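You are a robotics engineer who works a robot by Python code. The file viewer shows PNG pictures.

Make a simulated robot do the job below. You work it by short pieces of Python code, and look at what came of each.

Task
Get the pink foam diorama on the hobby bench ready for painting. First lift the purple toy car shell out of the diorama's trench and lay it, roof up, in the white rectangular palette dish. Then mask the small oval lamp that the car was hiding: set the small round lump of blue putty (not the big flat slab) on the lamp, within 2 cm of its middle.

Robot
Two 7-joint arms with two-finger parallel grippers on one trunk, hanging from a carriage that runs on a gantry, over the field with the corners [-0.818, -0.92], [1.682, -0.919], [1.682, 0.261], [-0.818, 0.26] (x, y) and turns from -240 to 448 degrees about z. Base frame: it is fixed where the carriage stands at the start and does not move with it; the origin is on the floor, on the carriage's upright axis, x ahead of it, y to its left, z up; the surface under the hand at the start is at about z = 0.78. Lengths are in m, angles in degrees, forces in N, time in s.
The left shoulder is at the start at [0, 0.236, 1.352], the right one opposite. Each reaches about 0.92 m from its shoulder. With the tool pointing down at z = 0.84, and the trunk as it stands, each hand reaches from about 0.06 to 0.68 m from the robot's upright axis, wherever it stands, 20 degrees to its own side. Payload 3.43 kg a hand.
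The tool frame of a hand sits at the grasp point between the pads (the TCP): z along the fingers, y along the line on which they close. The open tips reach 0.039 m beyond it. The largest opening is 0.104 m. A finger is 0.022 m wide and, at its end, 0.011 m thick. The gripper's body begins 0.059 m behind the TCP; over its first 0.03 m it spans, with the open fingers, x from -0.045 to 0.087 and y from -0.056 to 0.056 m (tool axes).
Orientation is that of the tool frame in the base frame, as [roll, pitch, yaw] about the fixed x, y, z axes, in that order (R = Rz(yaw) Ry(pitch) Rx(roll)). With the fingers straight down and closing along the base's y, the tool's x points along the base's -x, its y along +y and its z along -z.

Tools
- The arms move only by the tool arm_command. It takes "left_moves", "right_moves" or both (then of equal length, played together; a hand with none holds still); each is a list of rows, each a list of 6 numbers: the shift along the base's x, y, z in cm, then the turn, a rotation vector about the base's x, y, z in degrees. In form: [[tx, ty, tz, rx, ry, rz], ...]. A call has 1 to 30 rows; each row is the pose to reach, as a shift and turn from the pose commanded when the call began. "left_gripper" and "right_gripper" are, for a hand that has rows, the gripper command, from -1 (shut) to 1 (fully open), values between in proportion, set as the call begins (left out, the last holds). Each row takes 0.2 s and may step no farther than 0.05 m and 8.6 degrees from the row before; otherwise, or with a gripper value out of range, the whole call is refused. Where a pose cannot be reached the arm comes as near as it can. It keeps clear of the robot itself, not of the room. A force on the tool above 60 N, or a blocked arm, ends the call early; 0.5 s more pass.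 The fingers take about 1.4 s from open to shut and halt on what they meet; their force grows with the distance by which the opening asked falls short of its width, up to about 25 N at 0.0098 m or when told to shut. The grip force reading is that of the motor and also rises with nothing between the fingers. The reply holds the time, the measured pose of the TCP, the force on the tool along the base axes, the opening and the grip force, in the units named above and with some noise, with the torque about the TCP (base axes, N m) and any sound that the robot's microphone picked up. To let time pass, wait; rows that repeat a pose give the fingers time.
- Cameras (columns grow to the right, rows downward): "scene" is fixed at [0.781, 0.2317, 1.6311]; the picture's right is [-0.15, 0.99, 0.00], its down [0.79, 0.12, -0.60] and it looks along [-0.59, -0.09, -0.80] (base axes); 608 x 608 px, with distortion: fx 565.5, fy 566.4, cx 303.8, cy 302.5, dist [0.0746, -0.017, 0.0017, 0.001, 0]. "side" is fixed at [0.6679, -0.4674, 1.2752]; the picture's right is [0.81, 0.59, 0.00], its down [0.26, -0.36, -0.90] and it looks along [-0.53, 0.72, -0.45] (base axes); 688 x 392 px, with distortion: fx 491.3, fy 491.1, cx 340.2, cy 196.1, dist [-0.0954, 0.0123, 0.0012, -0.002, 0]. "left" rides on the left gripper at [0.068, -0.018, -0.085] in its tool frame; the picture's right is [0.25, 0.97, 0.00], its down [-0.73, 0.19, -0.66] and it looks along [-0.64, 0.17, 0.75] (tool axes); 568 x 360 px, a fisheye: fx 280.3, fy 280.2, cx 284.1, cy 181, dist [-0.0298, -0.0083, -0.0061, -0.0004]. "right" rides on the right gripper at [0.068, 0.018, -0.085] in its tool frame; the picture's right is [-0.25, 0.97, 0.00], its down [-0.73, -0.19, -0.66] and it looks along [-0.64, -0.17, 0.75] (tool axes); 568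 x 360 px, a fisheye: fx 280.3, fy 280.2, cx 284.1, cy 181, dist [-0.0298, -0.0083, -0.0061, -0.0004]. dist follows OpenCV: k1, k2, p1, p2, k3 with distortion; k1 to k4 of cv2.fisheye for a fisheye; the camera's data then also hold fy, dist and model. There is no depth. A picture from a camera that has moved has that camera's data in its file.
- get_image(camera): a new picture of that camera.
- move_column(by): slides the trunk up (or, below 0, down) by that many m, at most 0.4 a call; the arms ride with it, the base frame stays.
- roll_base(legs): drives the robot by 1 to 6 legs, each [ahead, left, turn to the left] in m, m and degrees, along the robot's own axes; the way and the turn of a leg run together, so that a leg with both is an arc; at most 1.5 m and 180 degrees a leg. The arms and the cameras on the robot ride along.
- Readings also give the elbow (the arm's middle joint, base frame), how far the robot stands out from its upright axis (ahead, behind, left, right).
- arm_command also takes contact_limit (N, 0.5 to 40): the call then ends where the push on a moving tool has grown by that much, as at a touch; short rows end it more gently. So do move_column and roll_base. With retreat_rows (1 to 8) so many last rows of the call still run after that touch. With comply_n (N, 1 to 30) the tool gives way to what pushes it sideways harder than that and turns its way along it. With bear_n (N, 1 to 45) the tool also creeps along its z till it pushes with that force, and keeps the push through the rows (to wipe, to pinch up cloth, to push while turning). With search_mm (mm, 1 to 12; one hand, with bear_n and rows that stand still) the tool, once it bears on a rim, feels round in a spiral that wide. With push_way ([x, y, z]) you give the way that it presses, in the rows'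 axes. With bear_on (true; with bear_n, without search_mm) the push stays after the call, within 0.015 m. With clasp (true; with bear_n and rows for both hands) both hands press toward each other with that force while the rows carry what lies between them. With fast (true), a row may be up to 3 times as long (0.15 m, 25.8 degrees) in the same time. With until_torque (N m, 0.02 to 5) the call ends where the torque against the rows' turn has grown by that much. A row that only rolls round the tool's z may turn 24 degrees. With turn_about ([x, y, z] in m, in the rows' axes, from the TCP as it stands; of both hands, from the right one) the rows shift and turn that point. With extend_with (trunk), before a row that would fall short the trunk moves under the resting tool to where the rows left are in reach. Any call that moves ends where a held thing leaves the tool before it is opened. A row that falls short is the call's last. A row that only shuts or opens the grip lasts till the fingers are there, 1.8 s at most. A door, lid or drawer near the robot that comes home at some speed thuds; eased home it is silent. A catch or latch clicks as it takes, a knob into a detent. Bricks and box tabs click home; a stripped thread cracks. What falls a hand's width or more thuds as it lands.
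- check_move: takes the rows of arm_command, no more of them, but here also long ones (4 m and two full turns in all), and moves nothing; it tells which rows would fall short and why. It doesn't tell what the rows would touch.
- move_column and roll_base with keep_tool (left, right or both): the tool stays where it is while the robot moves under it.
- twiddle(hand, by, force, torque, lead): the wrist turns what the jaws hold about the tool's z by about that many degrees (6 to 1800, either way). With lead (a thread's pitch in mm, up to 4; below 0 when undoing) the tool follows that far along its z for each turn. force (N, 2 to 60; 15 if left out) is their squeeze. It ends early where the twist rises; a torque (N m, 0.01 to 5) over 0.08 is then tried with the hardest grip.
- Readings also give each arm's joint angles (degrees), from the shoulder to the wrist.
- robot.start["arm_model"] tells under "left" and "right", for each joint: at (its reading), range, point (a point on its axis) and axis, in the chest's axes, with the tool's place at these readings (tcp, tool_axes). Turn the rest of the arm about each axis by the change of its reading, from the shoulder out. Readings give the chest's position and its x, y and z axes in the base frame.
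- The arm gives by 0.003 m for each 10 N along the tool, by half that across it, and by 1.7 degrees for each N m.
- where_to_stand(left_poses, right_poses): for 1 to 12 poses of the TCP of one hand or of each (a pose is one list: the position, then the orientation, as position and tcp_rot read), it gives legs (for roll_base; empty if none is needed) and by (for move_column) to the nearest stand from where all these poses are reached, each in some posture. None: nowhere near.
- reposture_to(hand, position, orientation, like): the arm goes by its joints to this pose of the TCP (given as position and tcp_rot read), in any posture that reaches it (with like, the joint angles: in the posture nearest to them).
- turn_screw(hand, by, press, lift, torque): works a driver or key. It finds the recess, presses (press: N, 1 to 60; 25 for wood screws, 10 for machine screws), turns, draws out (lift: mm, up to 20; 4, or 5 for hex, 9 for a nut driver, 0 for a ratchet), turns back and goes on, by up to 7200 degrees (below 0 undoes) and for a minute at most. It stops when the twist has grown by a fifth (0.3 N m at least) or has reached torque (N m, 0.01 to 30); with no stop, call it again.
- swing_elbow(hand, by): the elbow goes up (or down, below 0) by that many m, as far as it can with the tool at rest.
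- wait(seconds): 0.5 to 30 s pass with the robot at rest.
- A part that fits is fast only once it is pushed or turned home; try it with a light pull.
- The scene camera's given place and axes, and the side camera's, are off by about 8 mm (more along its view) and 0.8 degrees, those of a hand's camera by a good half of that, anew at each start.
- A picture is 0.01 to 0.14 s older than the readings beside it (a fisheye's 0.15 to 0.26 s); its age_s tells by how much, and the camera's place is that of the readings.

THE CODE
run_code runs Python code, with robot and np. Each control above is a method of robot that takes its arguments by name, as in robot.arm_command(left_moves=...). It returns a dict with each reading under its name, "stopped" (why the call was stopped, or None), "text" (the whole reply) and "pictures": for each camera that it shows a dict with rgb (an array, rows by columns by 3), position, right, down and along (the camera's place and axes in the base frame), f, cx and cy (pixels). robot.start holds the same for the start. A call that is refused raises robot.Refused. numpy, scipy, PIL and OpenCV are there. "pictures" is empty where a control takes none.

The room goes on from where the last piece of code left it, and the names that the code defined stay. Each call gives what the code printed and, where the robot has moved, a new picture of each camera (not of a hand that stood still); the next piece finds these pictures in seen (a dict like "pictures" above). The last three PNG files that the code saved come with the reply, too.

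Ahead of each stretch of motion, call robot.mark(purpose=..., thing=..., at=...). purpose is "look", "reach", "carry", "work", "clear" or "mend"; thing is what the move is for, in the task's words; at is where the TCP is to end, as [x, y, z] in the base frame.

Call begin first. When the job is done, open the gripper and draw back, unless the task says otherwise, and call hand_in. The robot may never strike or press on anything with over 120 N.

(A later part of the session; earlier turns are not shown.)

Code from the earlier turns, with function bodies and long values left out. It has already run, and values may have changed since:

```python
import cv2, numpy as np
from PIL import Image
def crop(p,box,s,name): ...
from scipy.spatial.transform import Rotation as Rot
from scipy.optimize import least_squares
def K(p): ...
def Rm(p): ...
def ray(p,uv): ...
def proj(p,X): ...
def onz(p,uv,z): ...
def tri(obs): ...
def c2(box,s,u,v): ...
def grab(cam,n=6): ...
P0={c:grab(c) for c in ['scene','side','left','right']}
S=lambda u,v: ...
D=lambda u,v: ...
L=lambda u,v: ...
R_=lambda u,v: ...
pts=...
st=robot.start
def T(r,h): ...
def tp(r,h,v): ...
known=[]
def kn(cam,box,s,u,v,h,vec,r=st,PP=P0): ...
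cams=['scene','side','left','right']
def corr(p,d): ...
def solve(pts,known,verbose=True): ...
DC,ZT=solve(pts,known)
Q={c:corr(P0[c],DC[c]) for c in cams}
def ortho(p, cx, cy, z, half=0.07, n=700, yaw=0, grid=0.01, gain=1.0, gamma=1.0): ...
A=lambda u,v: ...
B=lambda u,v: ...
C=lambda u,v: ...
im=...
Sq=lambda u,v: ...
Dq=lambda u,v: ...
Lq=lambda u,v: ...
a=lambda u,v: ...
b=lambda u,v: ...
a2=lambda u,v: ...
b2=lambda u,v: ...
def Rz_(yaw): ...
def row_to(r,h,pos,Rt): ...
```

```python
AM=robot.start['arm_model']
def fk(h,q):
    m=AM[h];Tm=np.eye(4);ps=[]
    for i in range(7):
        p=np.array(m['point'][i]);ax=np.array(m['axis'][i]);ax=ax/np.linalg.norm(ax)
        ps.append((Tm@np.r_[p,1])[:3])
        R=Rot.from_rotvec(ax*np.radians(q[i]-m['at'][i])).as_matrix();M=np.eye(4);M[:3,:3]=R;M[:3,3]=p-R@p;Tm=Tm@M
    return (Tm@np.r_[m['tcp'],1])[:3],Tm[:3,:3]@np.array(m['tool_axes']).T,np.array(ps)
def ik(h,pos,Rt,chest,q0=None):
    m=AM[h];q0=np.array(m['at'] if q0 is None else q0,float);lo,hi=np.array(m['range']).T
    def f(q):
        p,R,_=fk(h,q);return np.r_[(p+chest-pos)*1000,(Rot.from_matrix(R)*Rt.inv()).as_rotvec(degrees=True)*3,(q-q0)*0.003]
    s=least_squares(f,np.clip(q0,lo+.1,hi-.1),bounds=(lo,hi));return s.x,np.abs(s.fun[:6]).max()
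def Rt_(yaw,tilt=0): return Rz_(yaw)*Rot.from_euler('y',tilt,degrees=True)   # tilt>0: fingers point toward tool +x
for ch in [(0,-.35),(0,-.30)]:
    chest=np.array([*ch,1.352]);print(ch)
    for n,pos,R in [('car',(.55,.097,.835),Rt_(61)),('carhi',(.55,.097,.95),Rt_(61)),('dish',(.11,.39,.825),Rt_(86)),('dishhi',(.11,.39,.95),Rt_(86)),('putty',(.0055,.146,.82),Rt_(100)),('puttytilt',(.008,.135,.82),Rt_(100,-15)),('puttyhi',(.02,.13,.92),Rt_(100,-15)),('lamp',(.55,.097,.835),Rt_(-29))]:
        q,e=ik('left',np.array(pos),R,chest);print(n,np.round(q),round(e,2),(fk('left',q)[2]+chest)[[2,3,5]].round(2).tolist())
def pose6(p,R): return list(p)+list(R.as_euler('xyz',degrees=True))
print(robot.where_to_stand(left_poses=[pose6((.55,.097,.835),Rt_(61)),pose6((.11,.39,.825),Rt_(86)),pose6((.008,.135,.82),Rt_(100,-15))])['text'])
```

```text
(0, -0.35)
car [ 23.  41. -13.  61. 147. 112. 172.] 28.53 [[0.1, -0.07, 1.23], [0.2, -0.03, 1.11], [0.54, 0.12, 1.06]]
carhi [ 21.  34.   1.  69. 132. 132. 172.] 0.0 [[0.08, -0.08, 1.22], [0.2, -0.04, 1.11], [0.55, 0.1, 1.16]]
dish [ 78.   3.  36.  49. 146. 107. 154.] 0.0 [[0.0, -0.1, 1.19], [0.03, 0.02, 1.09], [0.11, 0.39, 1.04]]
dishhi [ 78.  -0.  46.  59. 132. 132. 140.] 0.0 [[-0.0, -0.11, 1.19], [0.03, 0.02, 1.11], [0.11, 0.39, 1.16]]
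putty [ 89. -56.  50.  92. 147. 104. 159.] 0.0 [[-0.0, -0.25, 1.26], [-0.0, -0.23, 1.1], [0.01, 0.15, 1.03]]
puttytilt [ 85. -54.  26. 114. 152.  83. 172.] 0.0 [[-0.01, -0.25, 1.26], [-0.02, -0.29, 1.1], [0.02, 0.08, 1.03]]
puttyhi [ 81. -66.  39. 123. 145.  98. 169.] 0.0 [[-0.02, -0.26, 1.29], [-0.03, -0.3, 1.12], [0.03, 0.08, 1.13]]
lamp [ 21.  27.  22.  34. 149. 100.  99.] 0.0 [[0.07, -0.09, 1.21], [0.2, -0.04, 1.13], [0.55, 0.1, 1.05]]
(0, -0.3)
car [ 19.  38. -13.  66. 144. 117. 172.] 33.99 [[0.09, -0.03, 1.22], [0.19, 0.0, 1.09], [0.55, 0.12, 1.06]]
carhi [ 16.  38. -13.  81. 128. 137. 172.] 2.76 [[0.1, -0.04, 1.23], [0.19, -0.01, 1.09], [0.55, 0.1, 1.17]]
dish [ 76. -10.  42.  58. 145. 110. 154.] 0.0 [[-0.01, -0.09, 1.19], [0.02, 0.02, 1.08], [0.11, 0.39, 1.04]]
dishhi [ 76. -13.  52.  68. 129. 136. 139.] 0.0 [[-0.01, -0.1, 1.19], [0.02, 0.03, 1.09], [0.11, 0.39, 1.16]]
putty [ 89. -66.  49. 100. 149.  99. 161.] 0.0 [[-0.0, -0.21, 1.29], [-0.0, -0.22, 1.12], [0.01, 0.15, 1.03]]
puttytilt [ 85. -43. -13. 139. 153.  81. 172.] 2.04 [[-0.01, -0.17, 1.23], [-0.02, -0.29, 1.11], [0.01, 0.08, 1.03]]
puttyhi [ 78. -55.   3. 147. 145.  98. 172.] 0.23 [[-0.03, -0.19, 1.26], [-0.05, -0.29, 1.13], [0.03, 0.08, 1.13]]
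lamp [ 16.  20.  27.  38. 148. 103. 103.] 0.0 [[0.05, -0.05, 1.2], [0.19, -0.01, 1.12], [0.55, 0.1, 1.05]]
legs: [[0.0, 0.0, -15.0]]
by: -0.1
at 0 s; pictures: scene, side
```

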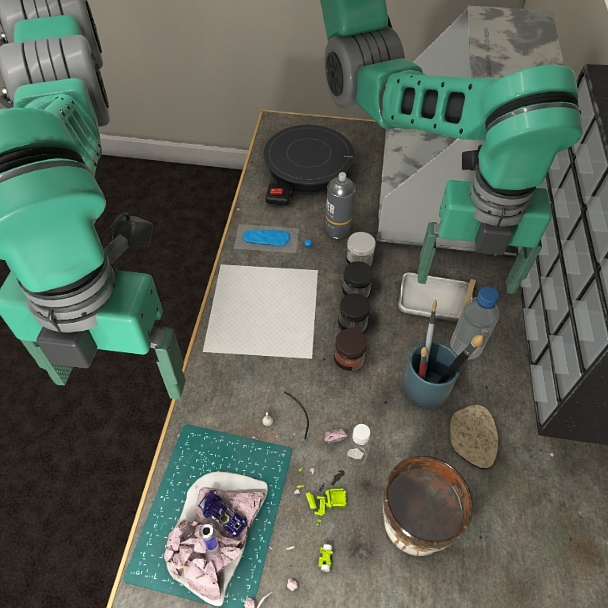

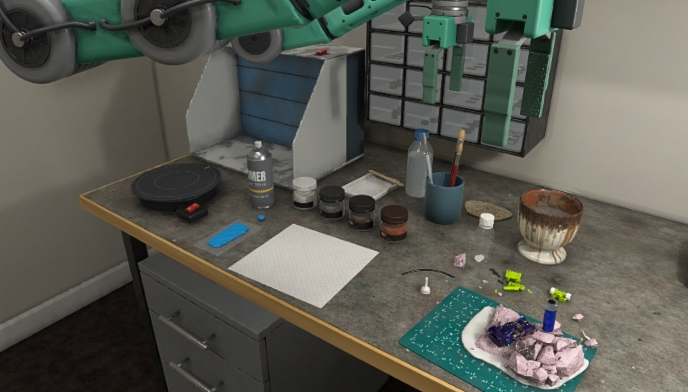

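```python
def ikb(h,pos,Rt,base,q0=None,zc=1.352):
    Rb=Rot.from_euler('z',base[2],degrees=True);pl=Rb.inv().apply(np.array(pos)-[base[0],base[1],0])
    q,e=ik(h,pl,Rb.inv()*Rt,np.array([0,0,zc]),q0);ps=Rb.apply(fk(h,q)[2]+[0,0,zc])+[base[0],base[1],0]
    return q,e,ps
for base in [(.278,-.409,30),(.30,-.40,30)]:
    print(base)
    for n,pos,R in [('car',(.55,.097,.835),Rt_(61)),('carhi',(.55,.097,.95),Rt_(61)),('dish',(.11,.39,.822),Rt_(86)),('dishhi',(.11,.39,.95),Rt_(86)),('putty',(.0055,.146,.82),Rt_(110)),('puttytilt',(.008,.135,.82),Rt_(110,-15)),('puttyhi',(.02,.13,.92),Rt_(110,-15)),('lamp',(.55,.097,.835),Rt_(-29))]:
        q,e,ps=ikb('left',pos,R,base);print(n,np.round(q),round(e,2),ps[[2,3,5]].round(2).tolist())
    Rb=Rot.from_euler('z',base[2],degrees=True);ps=Rb.apply(fk('right',AM['right']['at'])[2]+[0,0,1.352])+[base[0],base[1],0]
    print('right arm',ps.round(2).tolist())
    o=Q['side']['position'];d=np.array([.55,.097,.81])-o;d/=np.linalg.norm(d)
    seg=np.vstack([np.linspace(ps[i],ps[i+1],10) for i in range(1,6)])
    print('gap to side view ray',np.linalg.norm(np.cross(seg-o,d),axis=1).min(),'to camera',np.linalg.norm(seg-o,axis=1).min())
```

```text
(0.278, -0.409, 30)
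car [  8.  -3.  39.  55. 144. 111. 167.] 0.0 [[0.15, -0.21, 1.19], [0.25, -0.13, 1.08], [0.55, 0.1, 1.05]]
carhi [  8.  -5.  47.  64. 130. 135. 153.] 0.0 [[0.15, -0.21, 1.19], [0.26, -0.13, 1.1], [0.55, 0.1, 1.16]]
dish [ 65.  32.  16.  32. 151.  97. 142.] 0.0 [[0.15, -0.12, 1.21], [0.14, 0.03, 1.14], [0.11, 0.39, 1.04]]
dishhi [ 65.  23.  33.  43. 138. 122. 129.] 0.0 [[0.15, -0.14, 1.2], [0.14, 0.01, 1.14], [0.11, 0.39, 1.16]]
putty [ 84. -31.  50.  71. 145. 109. 141.] 0.0 [[0.19, -0.28, 1.21], [0.16, -0.2, 1.07], [0.01, 0.15, 1.03]]
puttytilt [ 85. -44.  51.  81. 156.  86. 150.] 0.0 [[0.21, -0.31, 1.24], [0.18, -0.26, 1.08], [0.03, 0.08, 1.03]]
puttyhi [ 83. -50.  56.  95. 148. 104. 144.] 0.0 [[0.21, -0.32, 1.25], [0.19, -0.27, 1.09], [0.04, 0.08, 1.13]]
lamp [  8.  -5.  44.  51. 145. 109.  78.] 0.0 [[0.15, -0.21, 1.19], [0.25, -0.13, 1.09], [0.55, 0.1, 1.05]]
right arm [[0.4, -0.61, 1.45], [0.4, -0.61, 1.35], [0.44, -0.55, 1.21], [0.53, -0.42, 1.23], [0.6, -0.31, 1.25], [0.72, -0.13, 1.37], [0.72, -0.13, 1.3]]
gap to side view ray 0.09012835461625825 to camera 0.15218363982802938
(0.3, -0.4, 30)
car [  9.  -9.  42.  59. 144. 112. 166.] 0.0 [[0.16, -0.21, 1.19], [0.25, -0.14, 1.08], [0.55, 0.1, 1.05]]
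carhi [  9. -11.  50.  68. 129. 136. 151.] 0.0 [[0.16, -0.22, 1.19], [0.26, -0.13, 1.09], [0.55, 0.1, 1.16]]
dish [ 67.  29.  19.  34. 150.  98. 139.] 0.0 [[0.17, -0.12, 1.21], [0.15, 0.03, 1.13], [0.11, 0.39, 1.04]]
dishhi [ 67.  21.  35.  44. 137. 123. 126.] 0.0 [[0.17, -0.14, 1.2], [0.16, 0.02, 1.14], [0.11, 0.39, 1.16]]
putty [ 87. -30.  50.  70. 145. 109. 137.] 0.0 [[0.22, -0.27, 1.21], [0.18, -0.19, 1.07], [0.01, 0.15, 1.03]]
puttytilt [ 89. -44.  51.  81. 157.  87. 145.] 0.0 [[0.24, -0.29, 1.24], [0.21, -0.24, 1.08], [0.03, 0.08, 1.03]]
puttyhi [ 88. -50.  56.  95. 149. 104. 140.] 0.0 [[0.24, -0.3, 1.25], [0.21, -0.26, 1.09], [0.04, 0.08, 1.13]]
lamp [  9. -11.  47.  54. 144. 110.  77.] 0.0 [[0.16, -0.22, 1.19], [0.26, -0.14, 1.08], [0.55, 0.1, 1.05]]
right arm [[0.42, -0.6, 1.45], [0.42, -0.6, 1.35], [0.46, -0.54, 1.21], [0.55, -0.41, 1.23], [0.62, -0.31, 1.25], [0.75, -0.12, 1.37], [0.75, -0.12, 1.3]]
gap to side view ray 0.07771780568164732 to camera 0.1407291517666947
at 0 s; pictures: none, as the robot has not moved
```

```python
robot.mark(purpose="reach",thing="purple toy car shell",at=[0.322,0.066,1.072])
r=robot.roll_base(legs=[[0.165,-0.472,29.8]])
print(r['text'])
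```

```text
t: 3.1
left_position: [0.3259, 0.069, 1.0723]
left_tcp_rot: [180.0, 0.1, -150.4]
left_force: [0.8, 0.3, 0.2]
left_moment: [-0.02, 0.03, 0.01]
left_finger_gap: 0.1042
left_finger_force: 0.1
left_joint angles: [29.0, -60.0, 86.2, 91.9, 105.8, 163.9, 76.8]
left_elbow: [0.1416, -0.2312, 1.1408]
right_position: [0.7259, -0.1257, 1.1572]
right_tcp_rot: [179.9, -0.1, -150.4]
right_force: [1.0, -0.7, 0.4]
right_moment: [0.0, 0.0, 0.0]
right_finger_gap: 0.104
right_finger_force: 0.0
right_joint angles: [-26.0, 26.4, 57.4, 34.3, 105.8, 163.9, 131.8]
right_elbow: [0.5272, -0.4173, 1.2277]
trunk travel left (down, up): [-0.525, 0.115]
robot x, y, heading: [0.2824, -0.4057, 29.8]
stands out: [0.591, 0.21, 0.454, 0.331]
chest position: [0.2786, -0.4047, 1.3526]
chest axes: [[0.8697, 0.4936, 0.0], [-0.4936, 0.8697, -0.0001], [-0.0001, 0.0001, 1.0]]
at 3 s; pictures: scene, right, left, side
```

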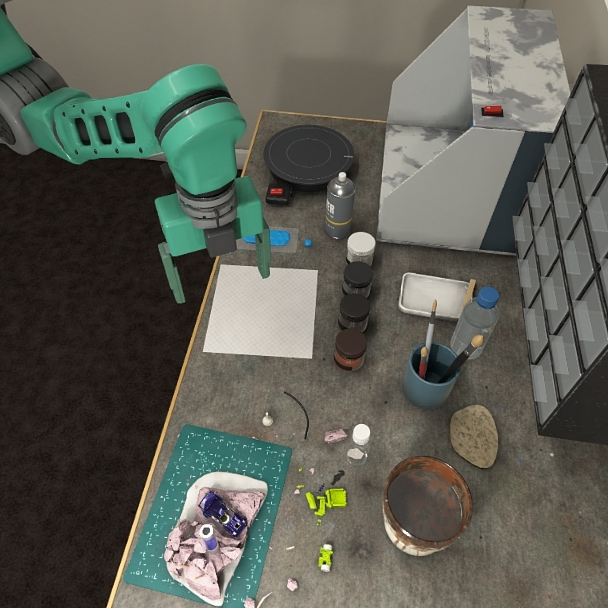

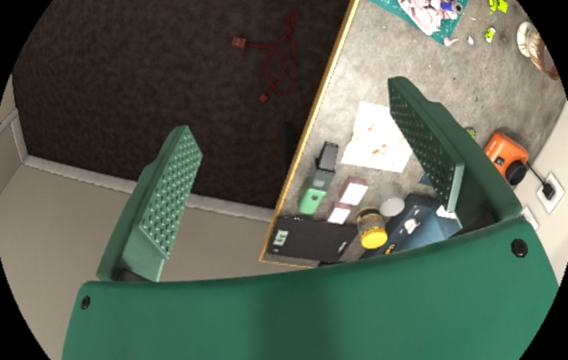

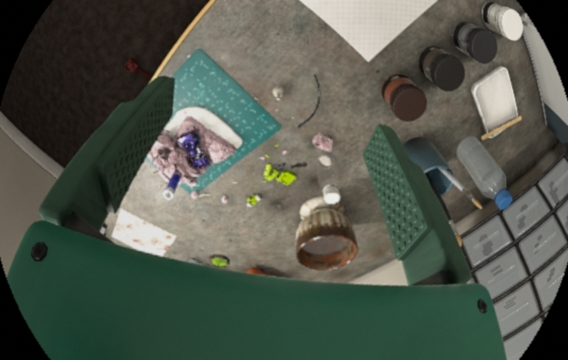

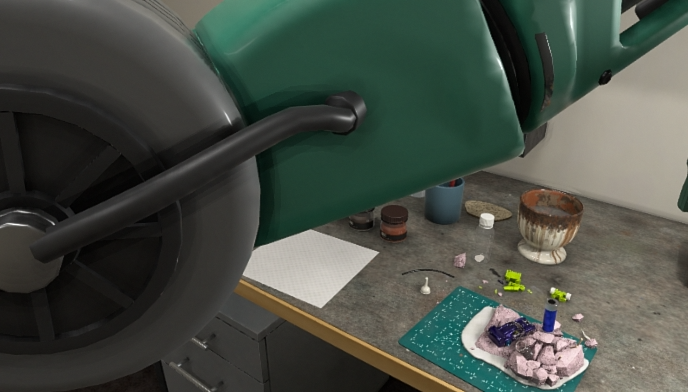

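```python
L1=grab('left'); r1=r
from scipy.interpolate import PchipInterpolator
from scipy.spatial.transform import Slerp
_p,_R=T(r,'left'); CMD=[_p.copy(),Rot.from_matrix(_R)]
def plan(way,step=0.035,ang=6.5,nmin=2,smooth=True):
    ps=np.array([CMD[0]]+[np.array(w[0],float) for w in way]);Rs=Rot.concatenate([CMD[1]]+[w[1] for w in way])
    seg=[max(np.linalg.norm(ps[i+1]-ps[i])/step,np.degrees((Rs[i+1]*Rs[i].inv()).magnitude())/ang,1e-3) for i in range(len(way))]
    s=np.r_[0,np.cumsum(seg)];n=max(nmin,int(np.ceil(s[-1]*1.15)))
    u=np.arange(1,n+1)/n
    if smooth: u=0.55*u+0.45*(3*u**2-2*u**3)
    t=np.clip(u*s[-1],0,s[-1]);pp=PchipInterpolator(s,ps)(t);RR=Slerp(s,Rs)(t)
    return [list((p-CMD[0])*100)+list((R*CMD[1].inv()).as_rotvec(degrees=True)) for p,R in zip(pp,RR)]
def g_(w): return float(np.clip(2*w/0.104-1,-1,1))
def go(way,grip=None,step=0.035,ang=6.5,nmin=2,hold=0,smooth=True,check=True,**kw):
    rows=plan(way,step,ang,nmin,smooth); rows+= [rows[-1]]*hold
    if check:
        t=robot.check_move(left_moves=rows)['text']
        if 'every row is in reach' not in t: print('NOT MOVED',t); return None
    if grip is not None: kw['left_gripper']=grip
    r=robot.arm_command(left_moves=rows,**kw)
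    if r['stopped']: p,R=T(r,'left');CMD[:]=[p,Rot.from_matrix(R)]
    else: CMD[:]=[np.array(way[-1][0],float),way[-1][1]]
    print(len(rows),'rows; stopped:',r['stopped']);print('\n'.join(l for l in r['text'].split('\n') if not l.startswith(('right','chest axes','stands'))))
    return r
robot.mark(purpose="reach",thing="purple toy car shell",at=[0.548,0.093,0.835])
print(robot.check_move(left_moves=plan([((.548,.093,.925),Rt_(61)),((.548,.093,.833),Rt_(61))]))['text'])
r=go([((.50,.088,.975),Rt_(55)),((.548,.093,.925),Rt_(61))],grip=g_(0.044))
```

```text
every row is in reach
9 rows; stopped: None
t: 5.4
left_position: [0.549, 0.092, 0.9252]
left_tcp_rot: [-179.9, -0.1, -118.7]
left_force: [0.1, 0.0, 0.2]
left_moment: [-0.01, 0.02, -0.02]
left_finger_gap: 0.0442
left_finger_force: 0.0
left_joint angles: [7.6, -5.7, 42.7, 67.3, 132.0, 131.7, 155.9]
left_elbow: [0.252, -0.1331, 1.0839]
left joints allow a turn about the tool's z of: [340.0, -20.0]
trunk travel left (down, up): [-0.525, 0.115]
robot x, y, heading: [0.2827, -0.406, 29.8]
chest position: [0.2781, -0.405, 1.3513]
at 5 s; pictures: scene, left, side
```

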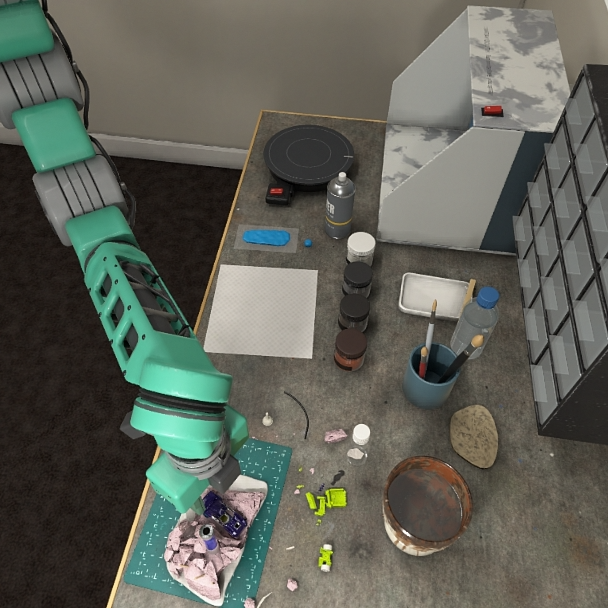

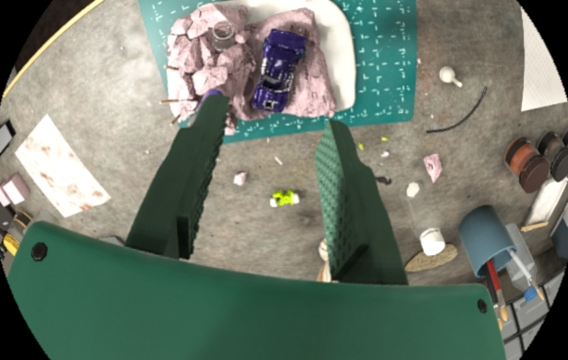

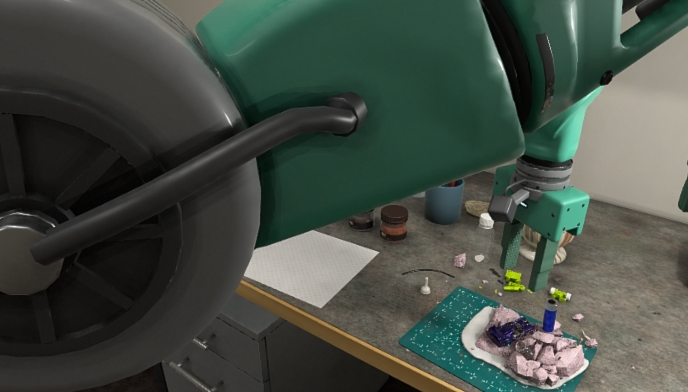

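```python
L2=grab('left'); r2=r; S2=grab('side'); SC2=grab('scene')
q2=corr(L2,DC['left'])
crop(L2,(150,0,370,150),7,'a.png')
Image.fromarray(np.hstack([ortho(p,.5503,.097,.805,n=700,half=.055,yaw=61,gamma=.7) for p in [Q['scene'],q2]])).save('b.png')
im=Image.fromarray((255*(S2['rgb']/255.)**.7).astype(np.uint8)).crop((470,230,600,370)).resize((1040,1120),Image.LANCZOS)
im=np.array(im)
for sx in(-1,1):
    for y in (-.0221,.0221,-.0331,.0331):
        u=proj(Q['side'],tp(r,'left',(sx*.011,y,.039)))[0];cv2.circle(im,(int((u[0]-470+.5)*8),int((u[1]-230+.5)*8)),3,(255,0,0),-1)
Image.fromarray(im).save('c.png')
for n,X in [('chunk',(0.6199,0.2049,0.786)),('osp',(0.5034,0.0314,0.782)),('sliver',(0.5753,0.1956,0.7816)),('p3',(0.2692,0.1875,0.78)),('w1',(0.3399,0.1502,0.7814)),('w2',(0.4154,0.1961,0.7816)),('wcap',(0.4315,0.2768,0.8682)),('s6',(0.711,0.1463,0.7803))]: print(n,proj(q2,X)[0])
```

```text
chunk [239.8412 178.4054]
osp [314.1737 -20.3972]
sliver [277.9764 160.6981]
p3 [520.6526 111.2732]
w1 [485.5753  87.2422]
w2 [426.5748 132.8127]
wcap [433.7252 247.8328]
s6 [146.9303 151.56  ]
at 5 s; pictures: a.png, b.png, c.png
```

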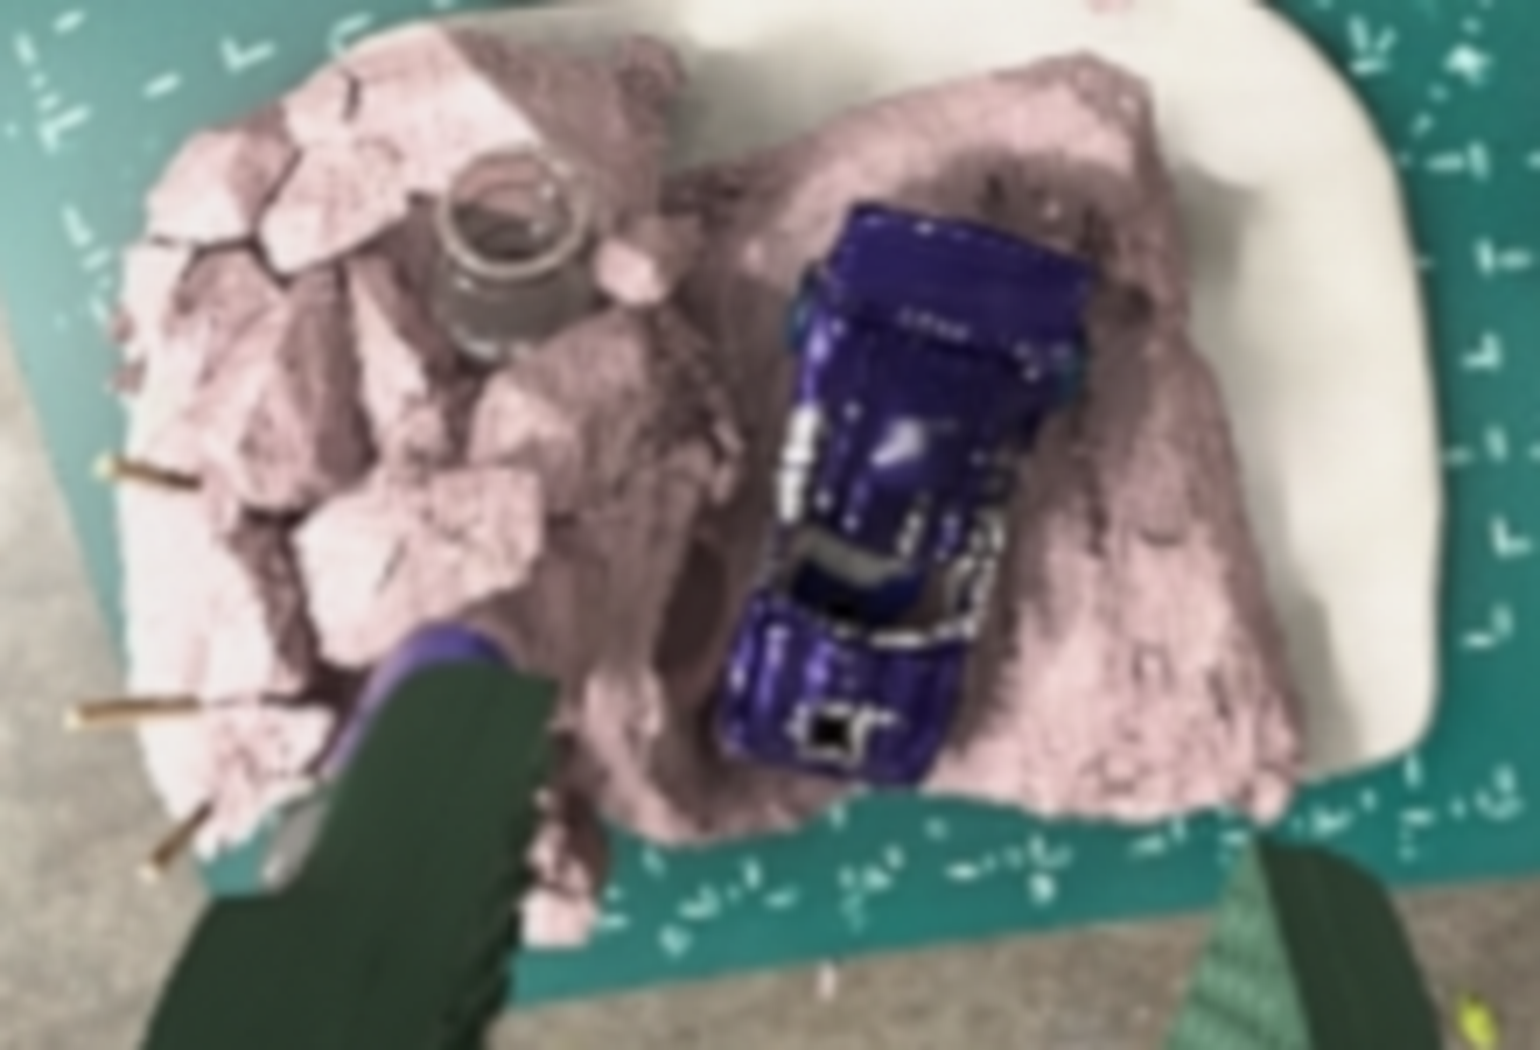

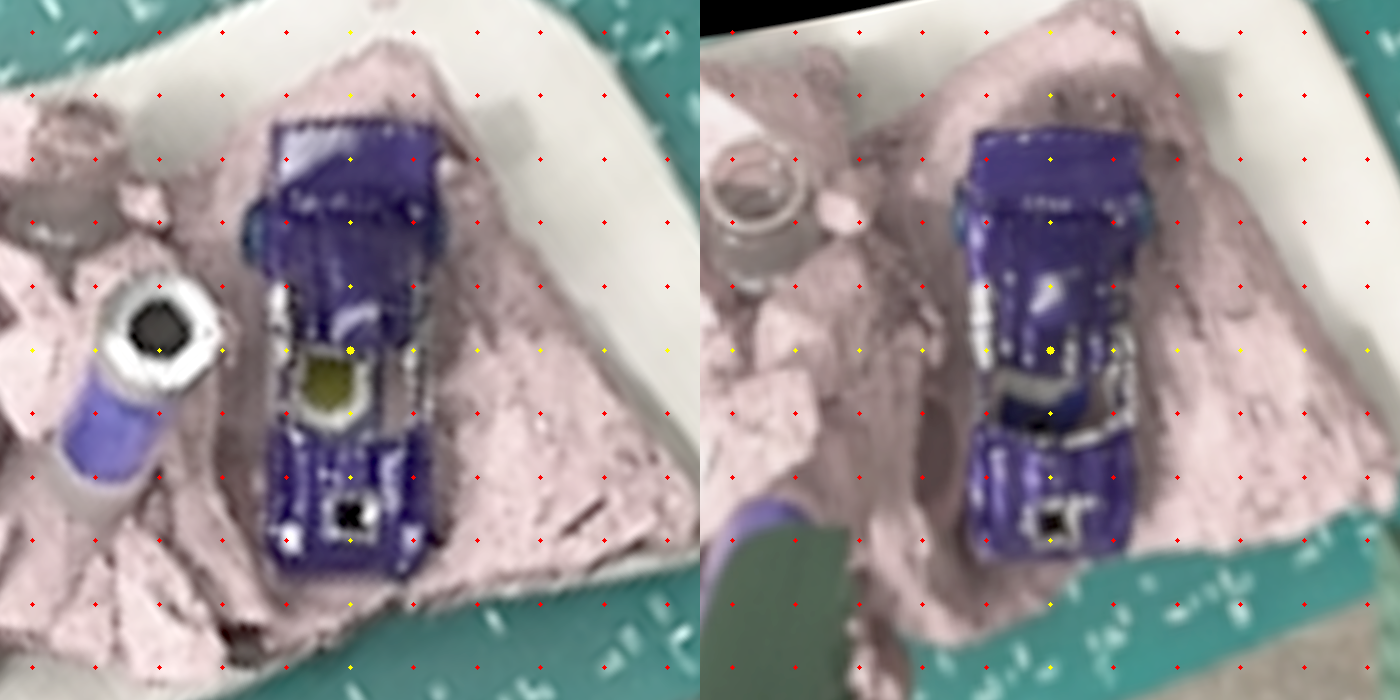

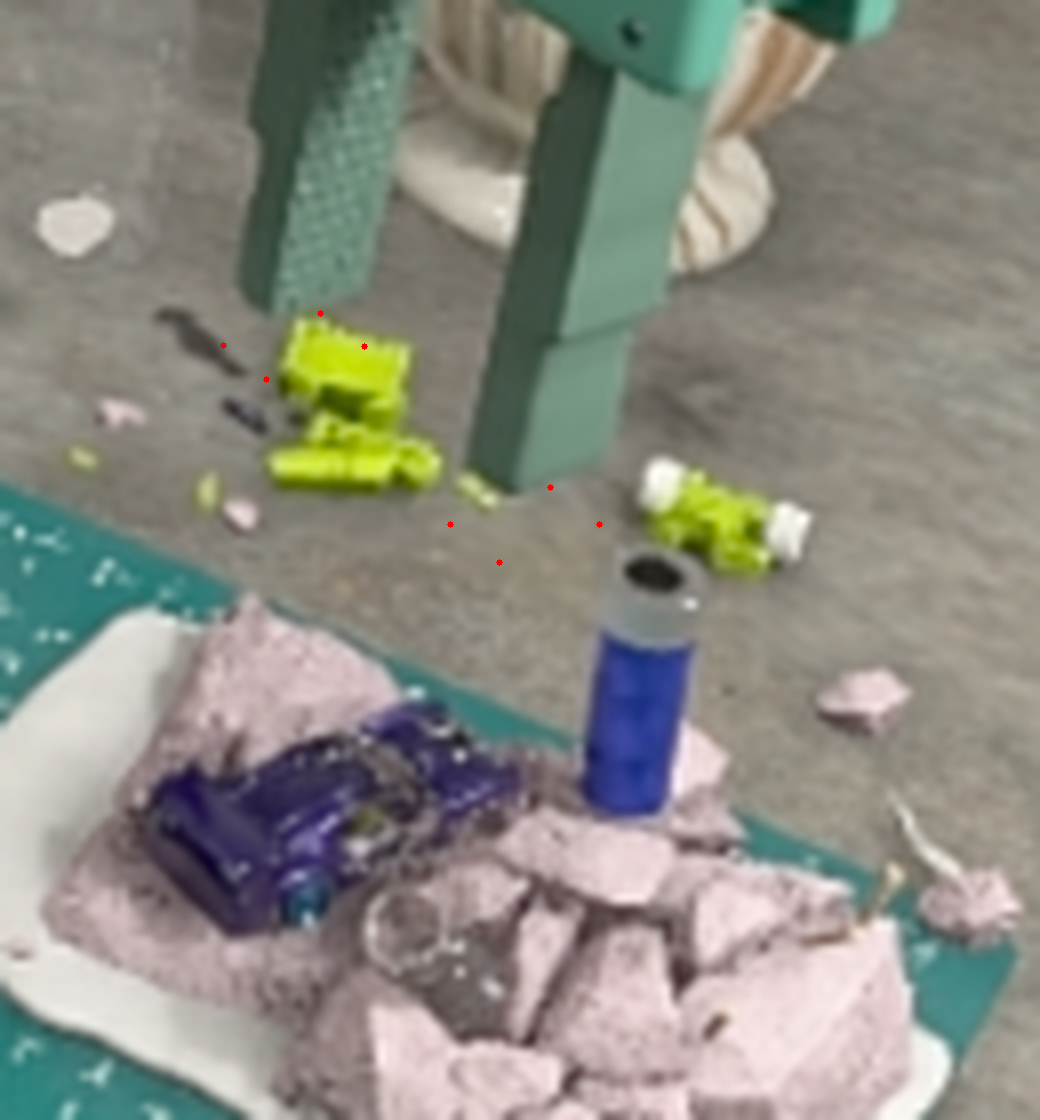

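```python
cs=lambda u,v:(Q['side'],c2((470,230),8,u,v)); cl=lambda u,v:(q2,c2((150,0),7,u,v))
p,R=T(r2,'left')
def intool(X): return R.T@(X-p)
X,e=tri([cs(467,462),cl(560,680)]);print('-y finger +x inner',intool(X),e)
X,e=tri([cs(275,318),cl(1255,838)]);print('+y finger +x inner',intool(X),e)
for nm,ob in [('-y',cl(560,680)),('+y',cl(1255,838))]:
    o,d=ray(*ob);o=intool(o);d=R.T@d
    print(nm,'x=.011',o+d*(.011-o[0])/d[0])
for nm,ob,y in [('-y outer +x',cs(515,493),-.033),('-y outer -x',cs(607,462),-.033),('+y inner +x',cs(275,318),.022),('+y inner -x',cs(365,290),.022)]:
    o,d=ray(*ob);o=intool(o);d=R.T@d
    print(nm,o+d*(y-o[1])/d[1])
crop(SC2,(130,430,270,570),8,'a.png')
crop(L2,(100,60,440,300),4,'b.png')
```

```text
-y finger +x inner [ 0.0108 -0.0219  0.0273] [array([-0.6,  0.2]), array([-1.1,  1.3])]
+y finger +x inner [0.0102 0.0244 0.0283] [array([-0.6, -0. ]), array([-1.4,  0.9])]
-y x=.011 [ 0.011  -0.0216  0.0284]
+y x=.011 [0.011  0.0248 0.0279]
-y outer +x [ 0.0107 -0.033   0.0256]
-y outer -x [-0.0094 -0.033   0.0262]
+y inner +x [0.0116 0.022  0.0264]
+y inner -x [-0.0085  0.022   0.0267]
at 5 s; pictures: a.png, b.png
```

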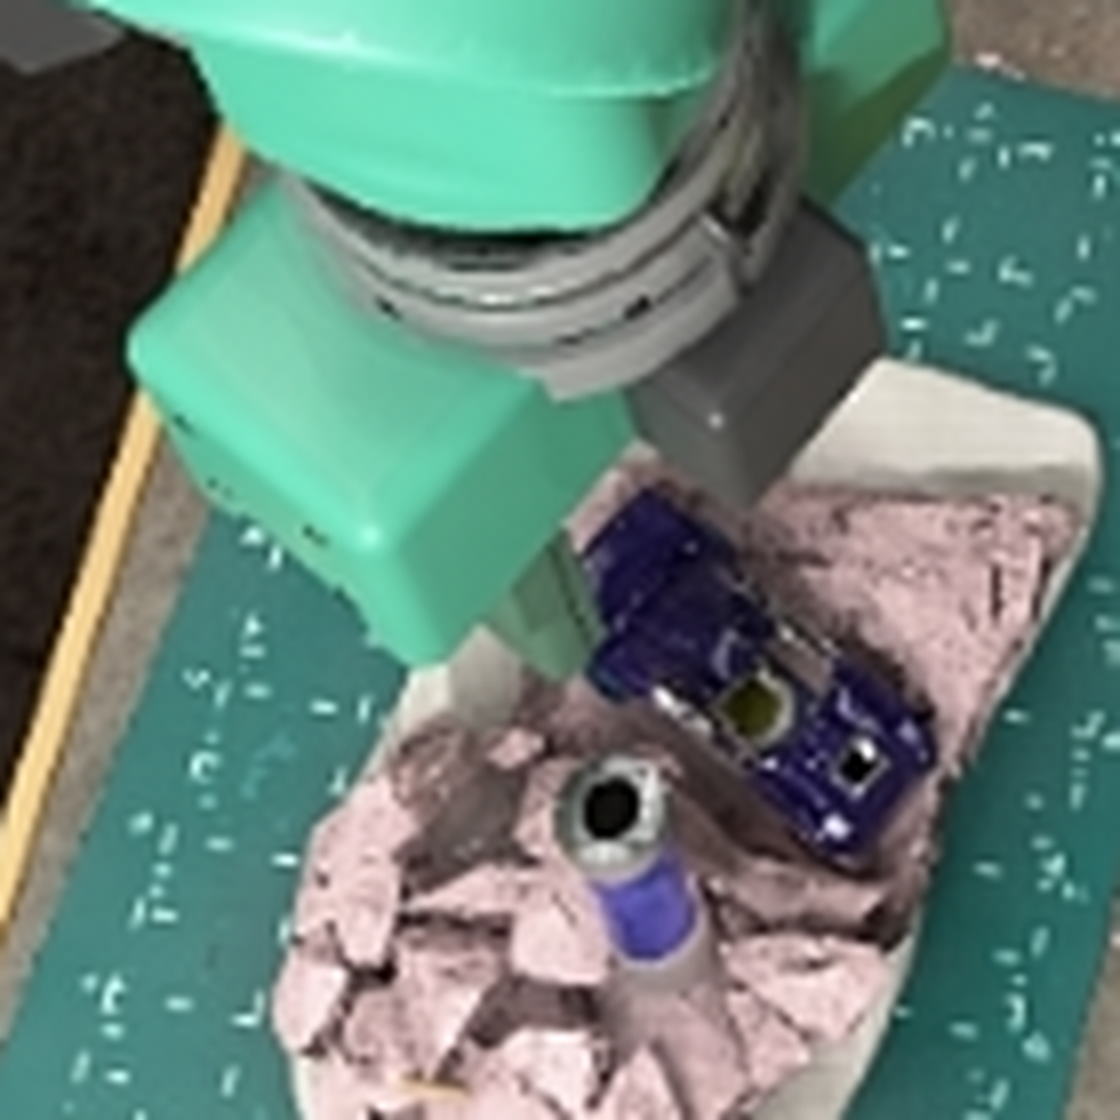

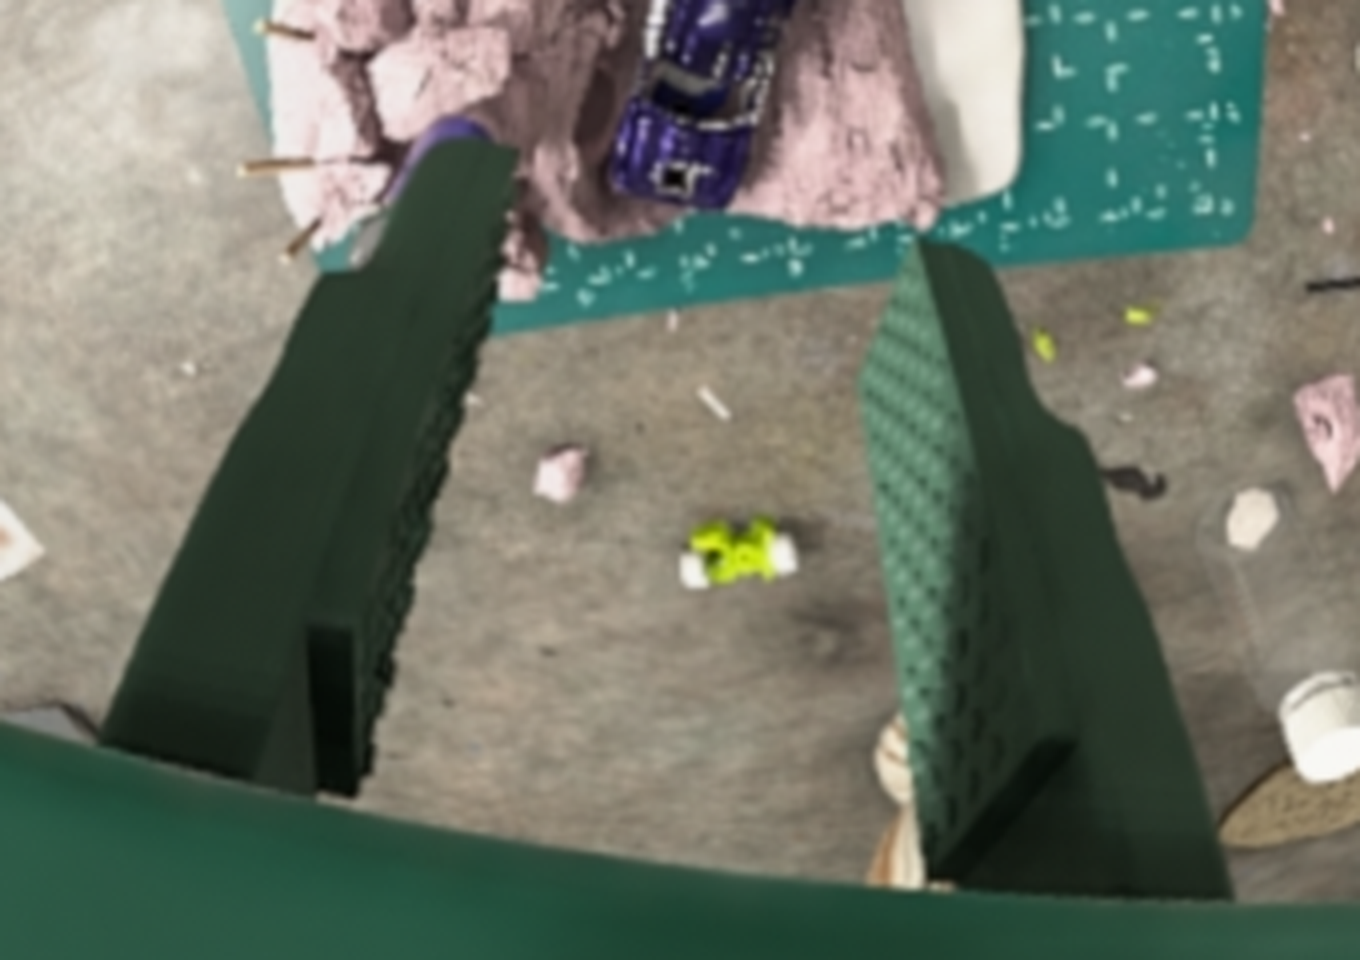

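```python
reach=lambda g:0.020+0.182*g
cen=np.array([.5503,.097]);ua=np.array([np.cos(np.radians(61)),np.sin(np.radians(61))]);ub=np.array([-ua[1],ua[0]])
def carf(X): return np.array([(X[:2]-cen)@ua,(X[:2]-cen)@ub,X[2]])
def sweep(views,half=.05,n=200,zs=np.arange(.782,.835,.001),sig=4,cx=.5503,cy=.097,yaw=61,w=None):
    sc=[]
    for z in zs:
        ims=[]
        for p in views:
            im=cv2.cvtColor(ortho(p,cx,cy,z,half=half,n=n,yaw=yaw,grid=0),cv2.COLOR_RGB2GRAY).astype('f4')
            im=cv2.GaussianBlur(np.log(im+10),(0,0),1.0);im=im-cv2.GaussianBlur(im,(0,0),sig*1.5);ims.append(im)
        s=0
        for i in range(len(ims)):
            for j in range(i):
                G=lambda a:cv2.GaussianBlur(a,(0,0),sig)
                s=s+G(ims[i]*ims[j])/np.sqrt((G(ims[i]**2)+1e-4)*(G(ims[j]**2)+1e-4))
        sc.append(s/(len(ims)*(len(ims)-1)/2))
    sc=np.array(sc);return zs[sc.argmax(0)],sc.max(0)
H,Cf=sweep([Q['scene'],q2,Q['right']],sig=6)
np.set_printoptions(linewidth=200)
print('rows: along -40..40 mm ; cols lateral -40..40 mm (step 5); mm above 0.78')
for i in range(20,181,10): print('%4d'%((i-100)/2),' '.join('%3d%s'%(round((H[i,j]-.78)*1000),' ' if Cf[i,j]>.55 else '?') for j in range(20,181,10)))
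A2=lambda u,v:(Q['scene'],c2((170,470),12,u,v)); B2=lambda u,v:(Q['side'],c2((470,290),12,u,v))
for nm,ob in [('small chunk',[cl(630,272),A2(295,645)]),('hood hole',[cl(830,735),A2(808,668)]),('spoiler -',[cl(852,205),A2(342,430)]),('spoiler +',[cl(1100,265),A2(490,250),B2(228,478)]),('wheel -',[cl(797,315),A2(420,540),B2(455,630)]),('front -',[cl(725,755),A2(775,805)]),('front +',[cl(915,788),A2(925,665)]),('foam mark',[cl(1098,525),B2(352,385)]),('foam mark2',[cl(1222,700),A2(1015,400)]),('rock corner',[cl(540,470),A2(290,900),B2(745,545)]),('ring',[cl(512,210),B2(608,668)])]:
    X,e=tri(ob);print(nm,carf(X),e)
print('tube',carf(np.array([0.5922,0.0933,0.8754])),carf(np.array([0.597,0.0954,0.8285])))
```

```text
rows: along -40..40 mm ; cols lateral -40..40 mm (step 5); mm above 0.78
 -40   9?   7?   6?   9?   8?  30   30   31?  16?  16?  14?  13?   3?  40?  36   15?  12?
 -35  48?  51?  17?  14?   9    3    4   11?  17?  30?  29   12?  11?  45?  41   15   13?
 -30  50?   2?  20?  19?  25   24    5    3?  20   26   34   38?  24?   7?   9    7    6?
 -25  49?  28   27   27?  18   21    7    3    3    5   12?  21?  21?  27?   7?  47   47?
 -20  29   29   28   20   17?  22?  22?  34?   5?  35?  28?  25?  20?  12?   9?  48?  50 
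 -15  29   29   28   28?  21?  25?  25?  23?  17?  16?  30   27   21?  16   13?   9?  51 
 -10  37   29    3?   2?  34?  24   24   21?  17   17    7?  26?  21?  20   17?  13?  12?
  -5  38   27?   4?  18?  30?  25   24   21?  17?  19?  25?  44?  45?  23?  50?  15?  15?
   0  38   39   39   23?  26   25   25   19?  19?  28?  29?  28?  24   23   21   16   16?
   5  40   40   43   32?  25   25   17?  18   19   21?  27?  23?  19   22   21   17   16 
  10  43?   9?  14?  26?  21   15?  13?  18   18   19?  27   26?  21   22   21   20   18 
  15  47?  40?  20?  24   22   10?   8?  19?  18?  27   27   27   33   22   21   21   20 
  20  43   53?  21?  26   26   45?   7?  26?  27?  26   25   24   31   23   22   22?  21?
  25  43?  45?  31?  29   27   42?  28?  26?  27?  26   25   21   24   20   21   21   20 
  30  24?  39?  34?  32   27   20?  18?  26?  26?  25?  20?  18   18   17   20   20   20 
  35  20?   5?  37?  36   35   30?  19?  23   23   22   20   18   16   15   16   15   15 
  40  16?   3?   4    4?  33   30   28?  22   22   21   19?  16?  15   15   15   15   15 
small chunk [-0.0221 -0.0327  0.8066] [array([-0.1, -0. ]), array([ 0., -0.])]
hood hole [0.0267 0.0002 0.8071] [array([-0.1, -0.1]), array([ 0.1, -0.1])]
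spoiler - [-0.0343 -0.012   0.8066] [array([-0.2, -0.1]), array([ 0.1, -0.1])]
spoiler + [-0.0341  0.0133  0.8072] [array([-1.4,  0.2]), array([0.2, 0.1]), array([-0.8, -0.3])]
wheel - [-0.0202 -0.0146  0.8006] [array([ 0.2, -0.8]), array([ 0.3, -0.1]), array([ 0.4, -0. ])]
front - [ 0.033  -0.0118  0.8049] [array([-1.1, -0.5]), array([ 0.6, -0.6])]
front + [0.0352 0.0112 0.7983] [array([-1.5, -0.5]), array([ 0.7, -0.8])]
foam mark [-0.0041  0.0234  0.8015] [array([ 0.1, -0.1]), array([0.1, 0. ])]
foam mark2 [0.0202 0.0453 0.7833] [array([-3.5, -1. ]), array([ 1.2, -2. ])]
rock corner [-0.002  -0.0423  0.8218] [array([-9., -0.]), array([ 4.8, -9.1]), array([3.2, 3.8])]
ring [-0.0299 -0.0437  0.8232] [array([-0.4,  0.4]), array([-0.3,  0. ])]
tube [ 0.0171 -0.0384  0.8754] [ 0.0212 -0.0416  0.8285]
at 5 s; pictures: none, as the robot has not moved
```

```python
q1=corr(L1,DC['left'])
def enh(im):
    g=im.astype('f4');g=g+1.2*(g-cv2.GaussianBlur(g,(0,0),12));return np.clip(g,0,255).astype(np.uint8)
rows=[np.hstack([enh(ortho(p,.5503,.097,z,n=600,half=.045,yaw=61,gamma=gm)) for p,gm in [(Q['scene'],.8),(q2,.8),(Q['right'],1.2)]]) for z in (.800,)]
Image.fromarray(np.vstack(rows)).save('a.png')
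Image.fromarray(np.hstack([enh(ortho(p,.5503,.097,.800,n=700,half=.045,yaw=61,gamma=.7)) for p in [Q['side'],q1]])).save('b.png')
im=Image.fromarray((255*(L2['rgb']/255.)**.7).astype(np.uint8)).crop((225,10,325,125)).resize((1200,1380),Image.BICUBIC);Image.fromarray(enh(np.array(im))).save('c.png')
```

```text
at 5 s; pictures: a.png, b.png, c.png
```

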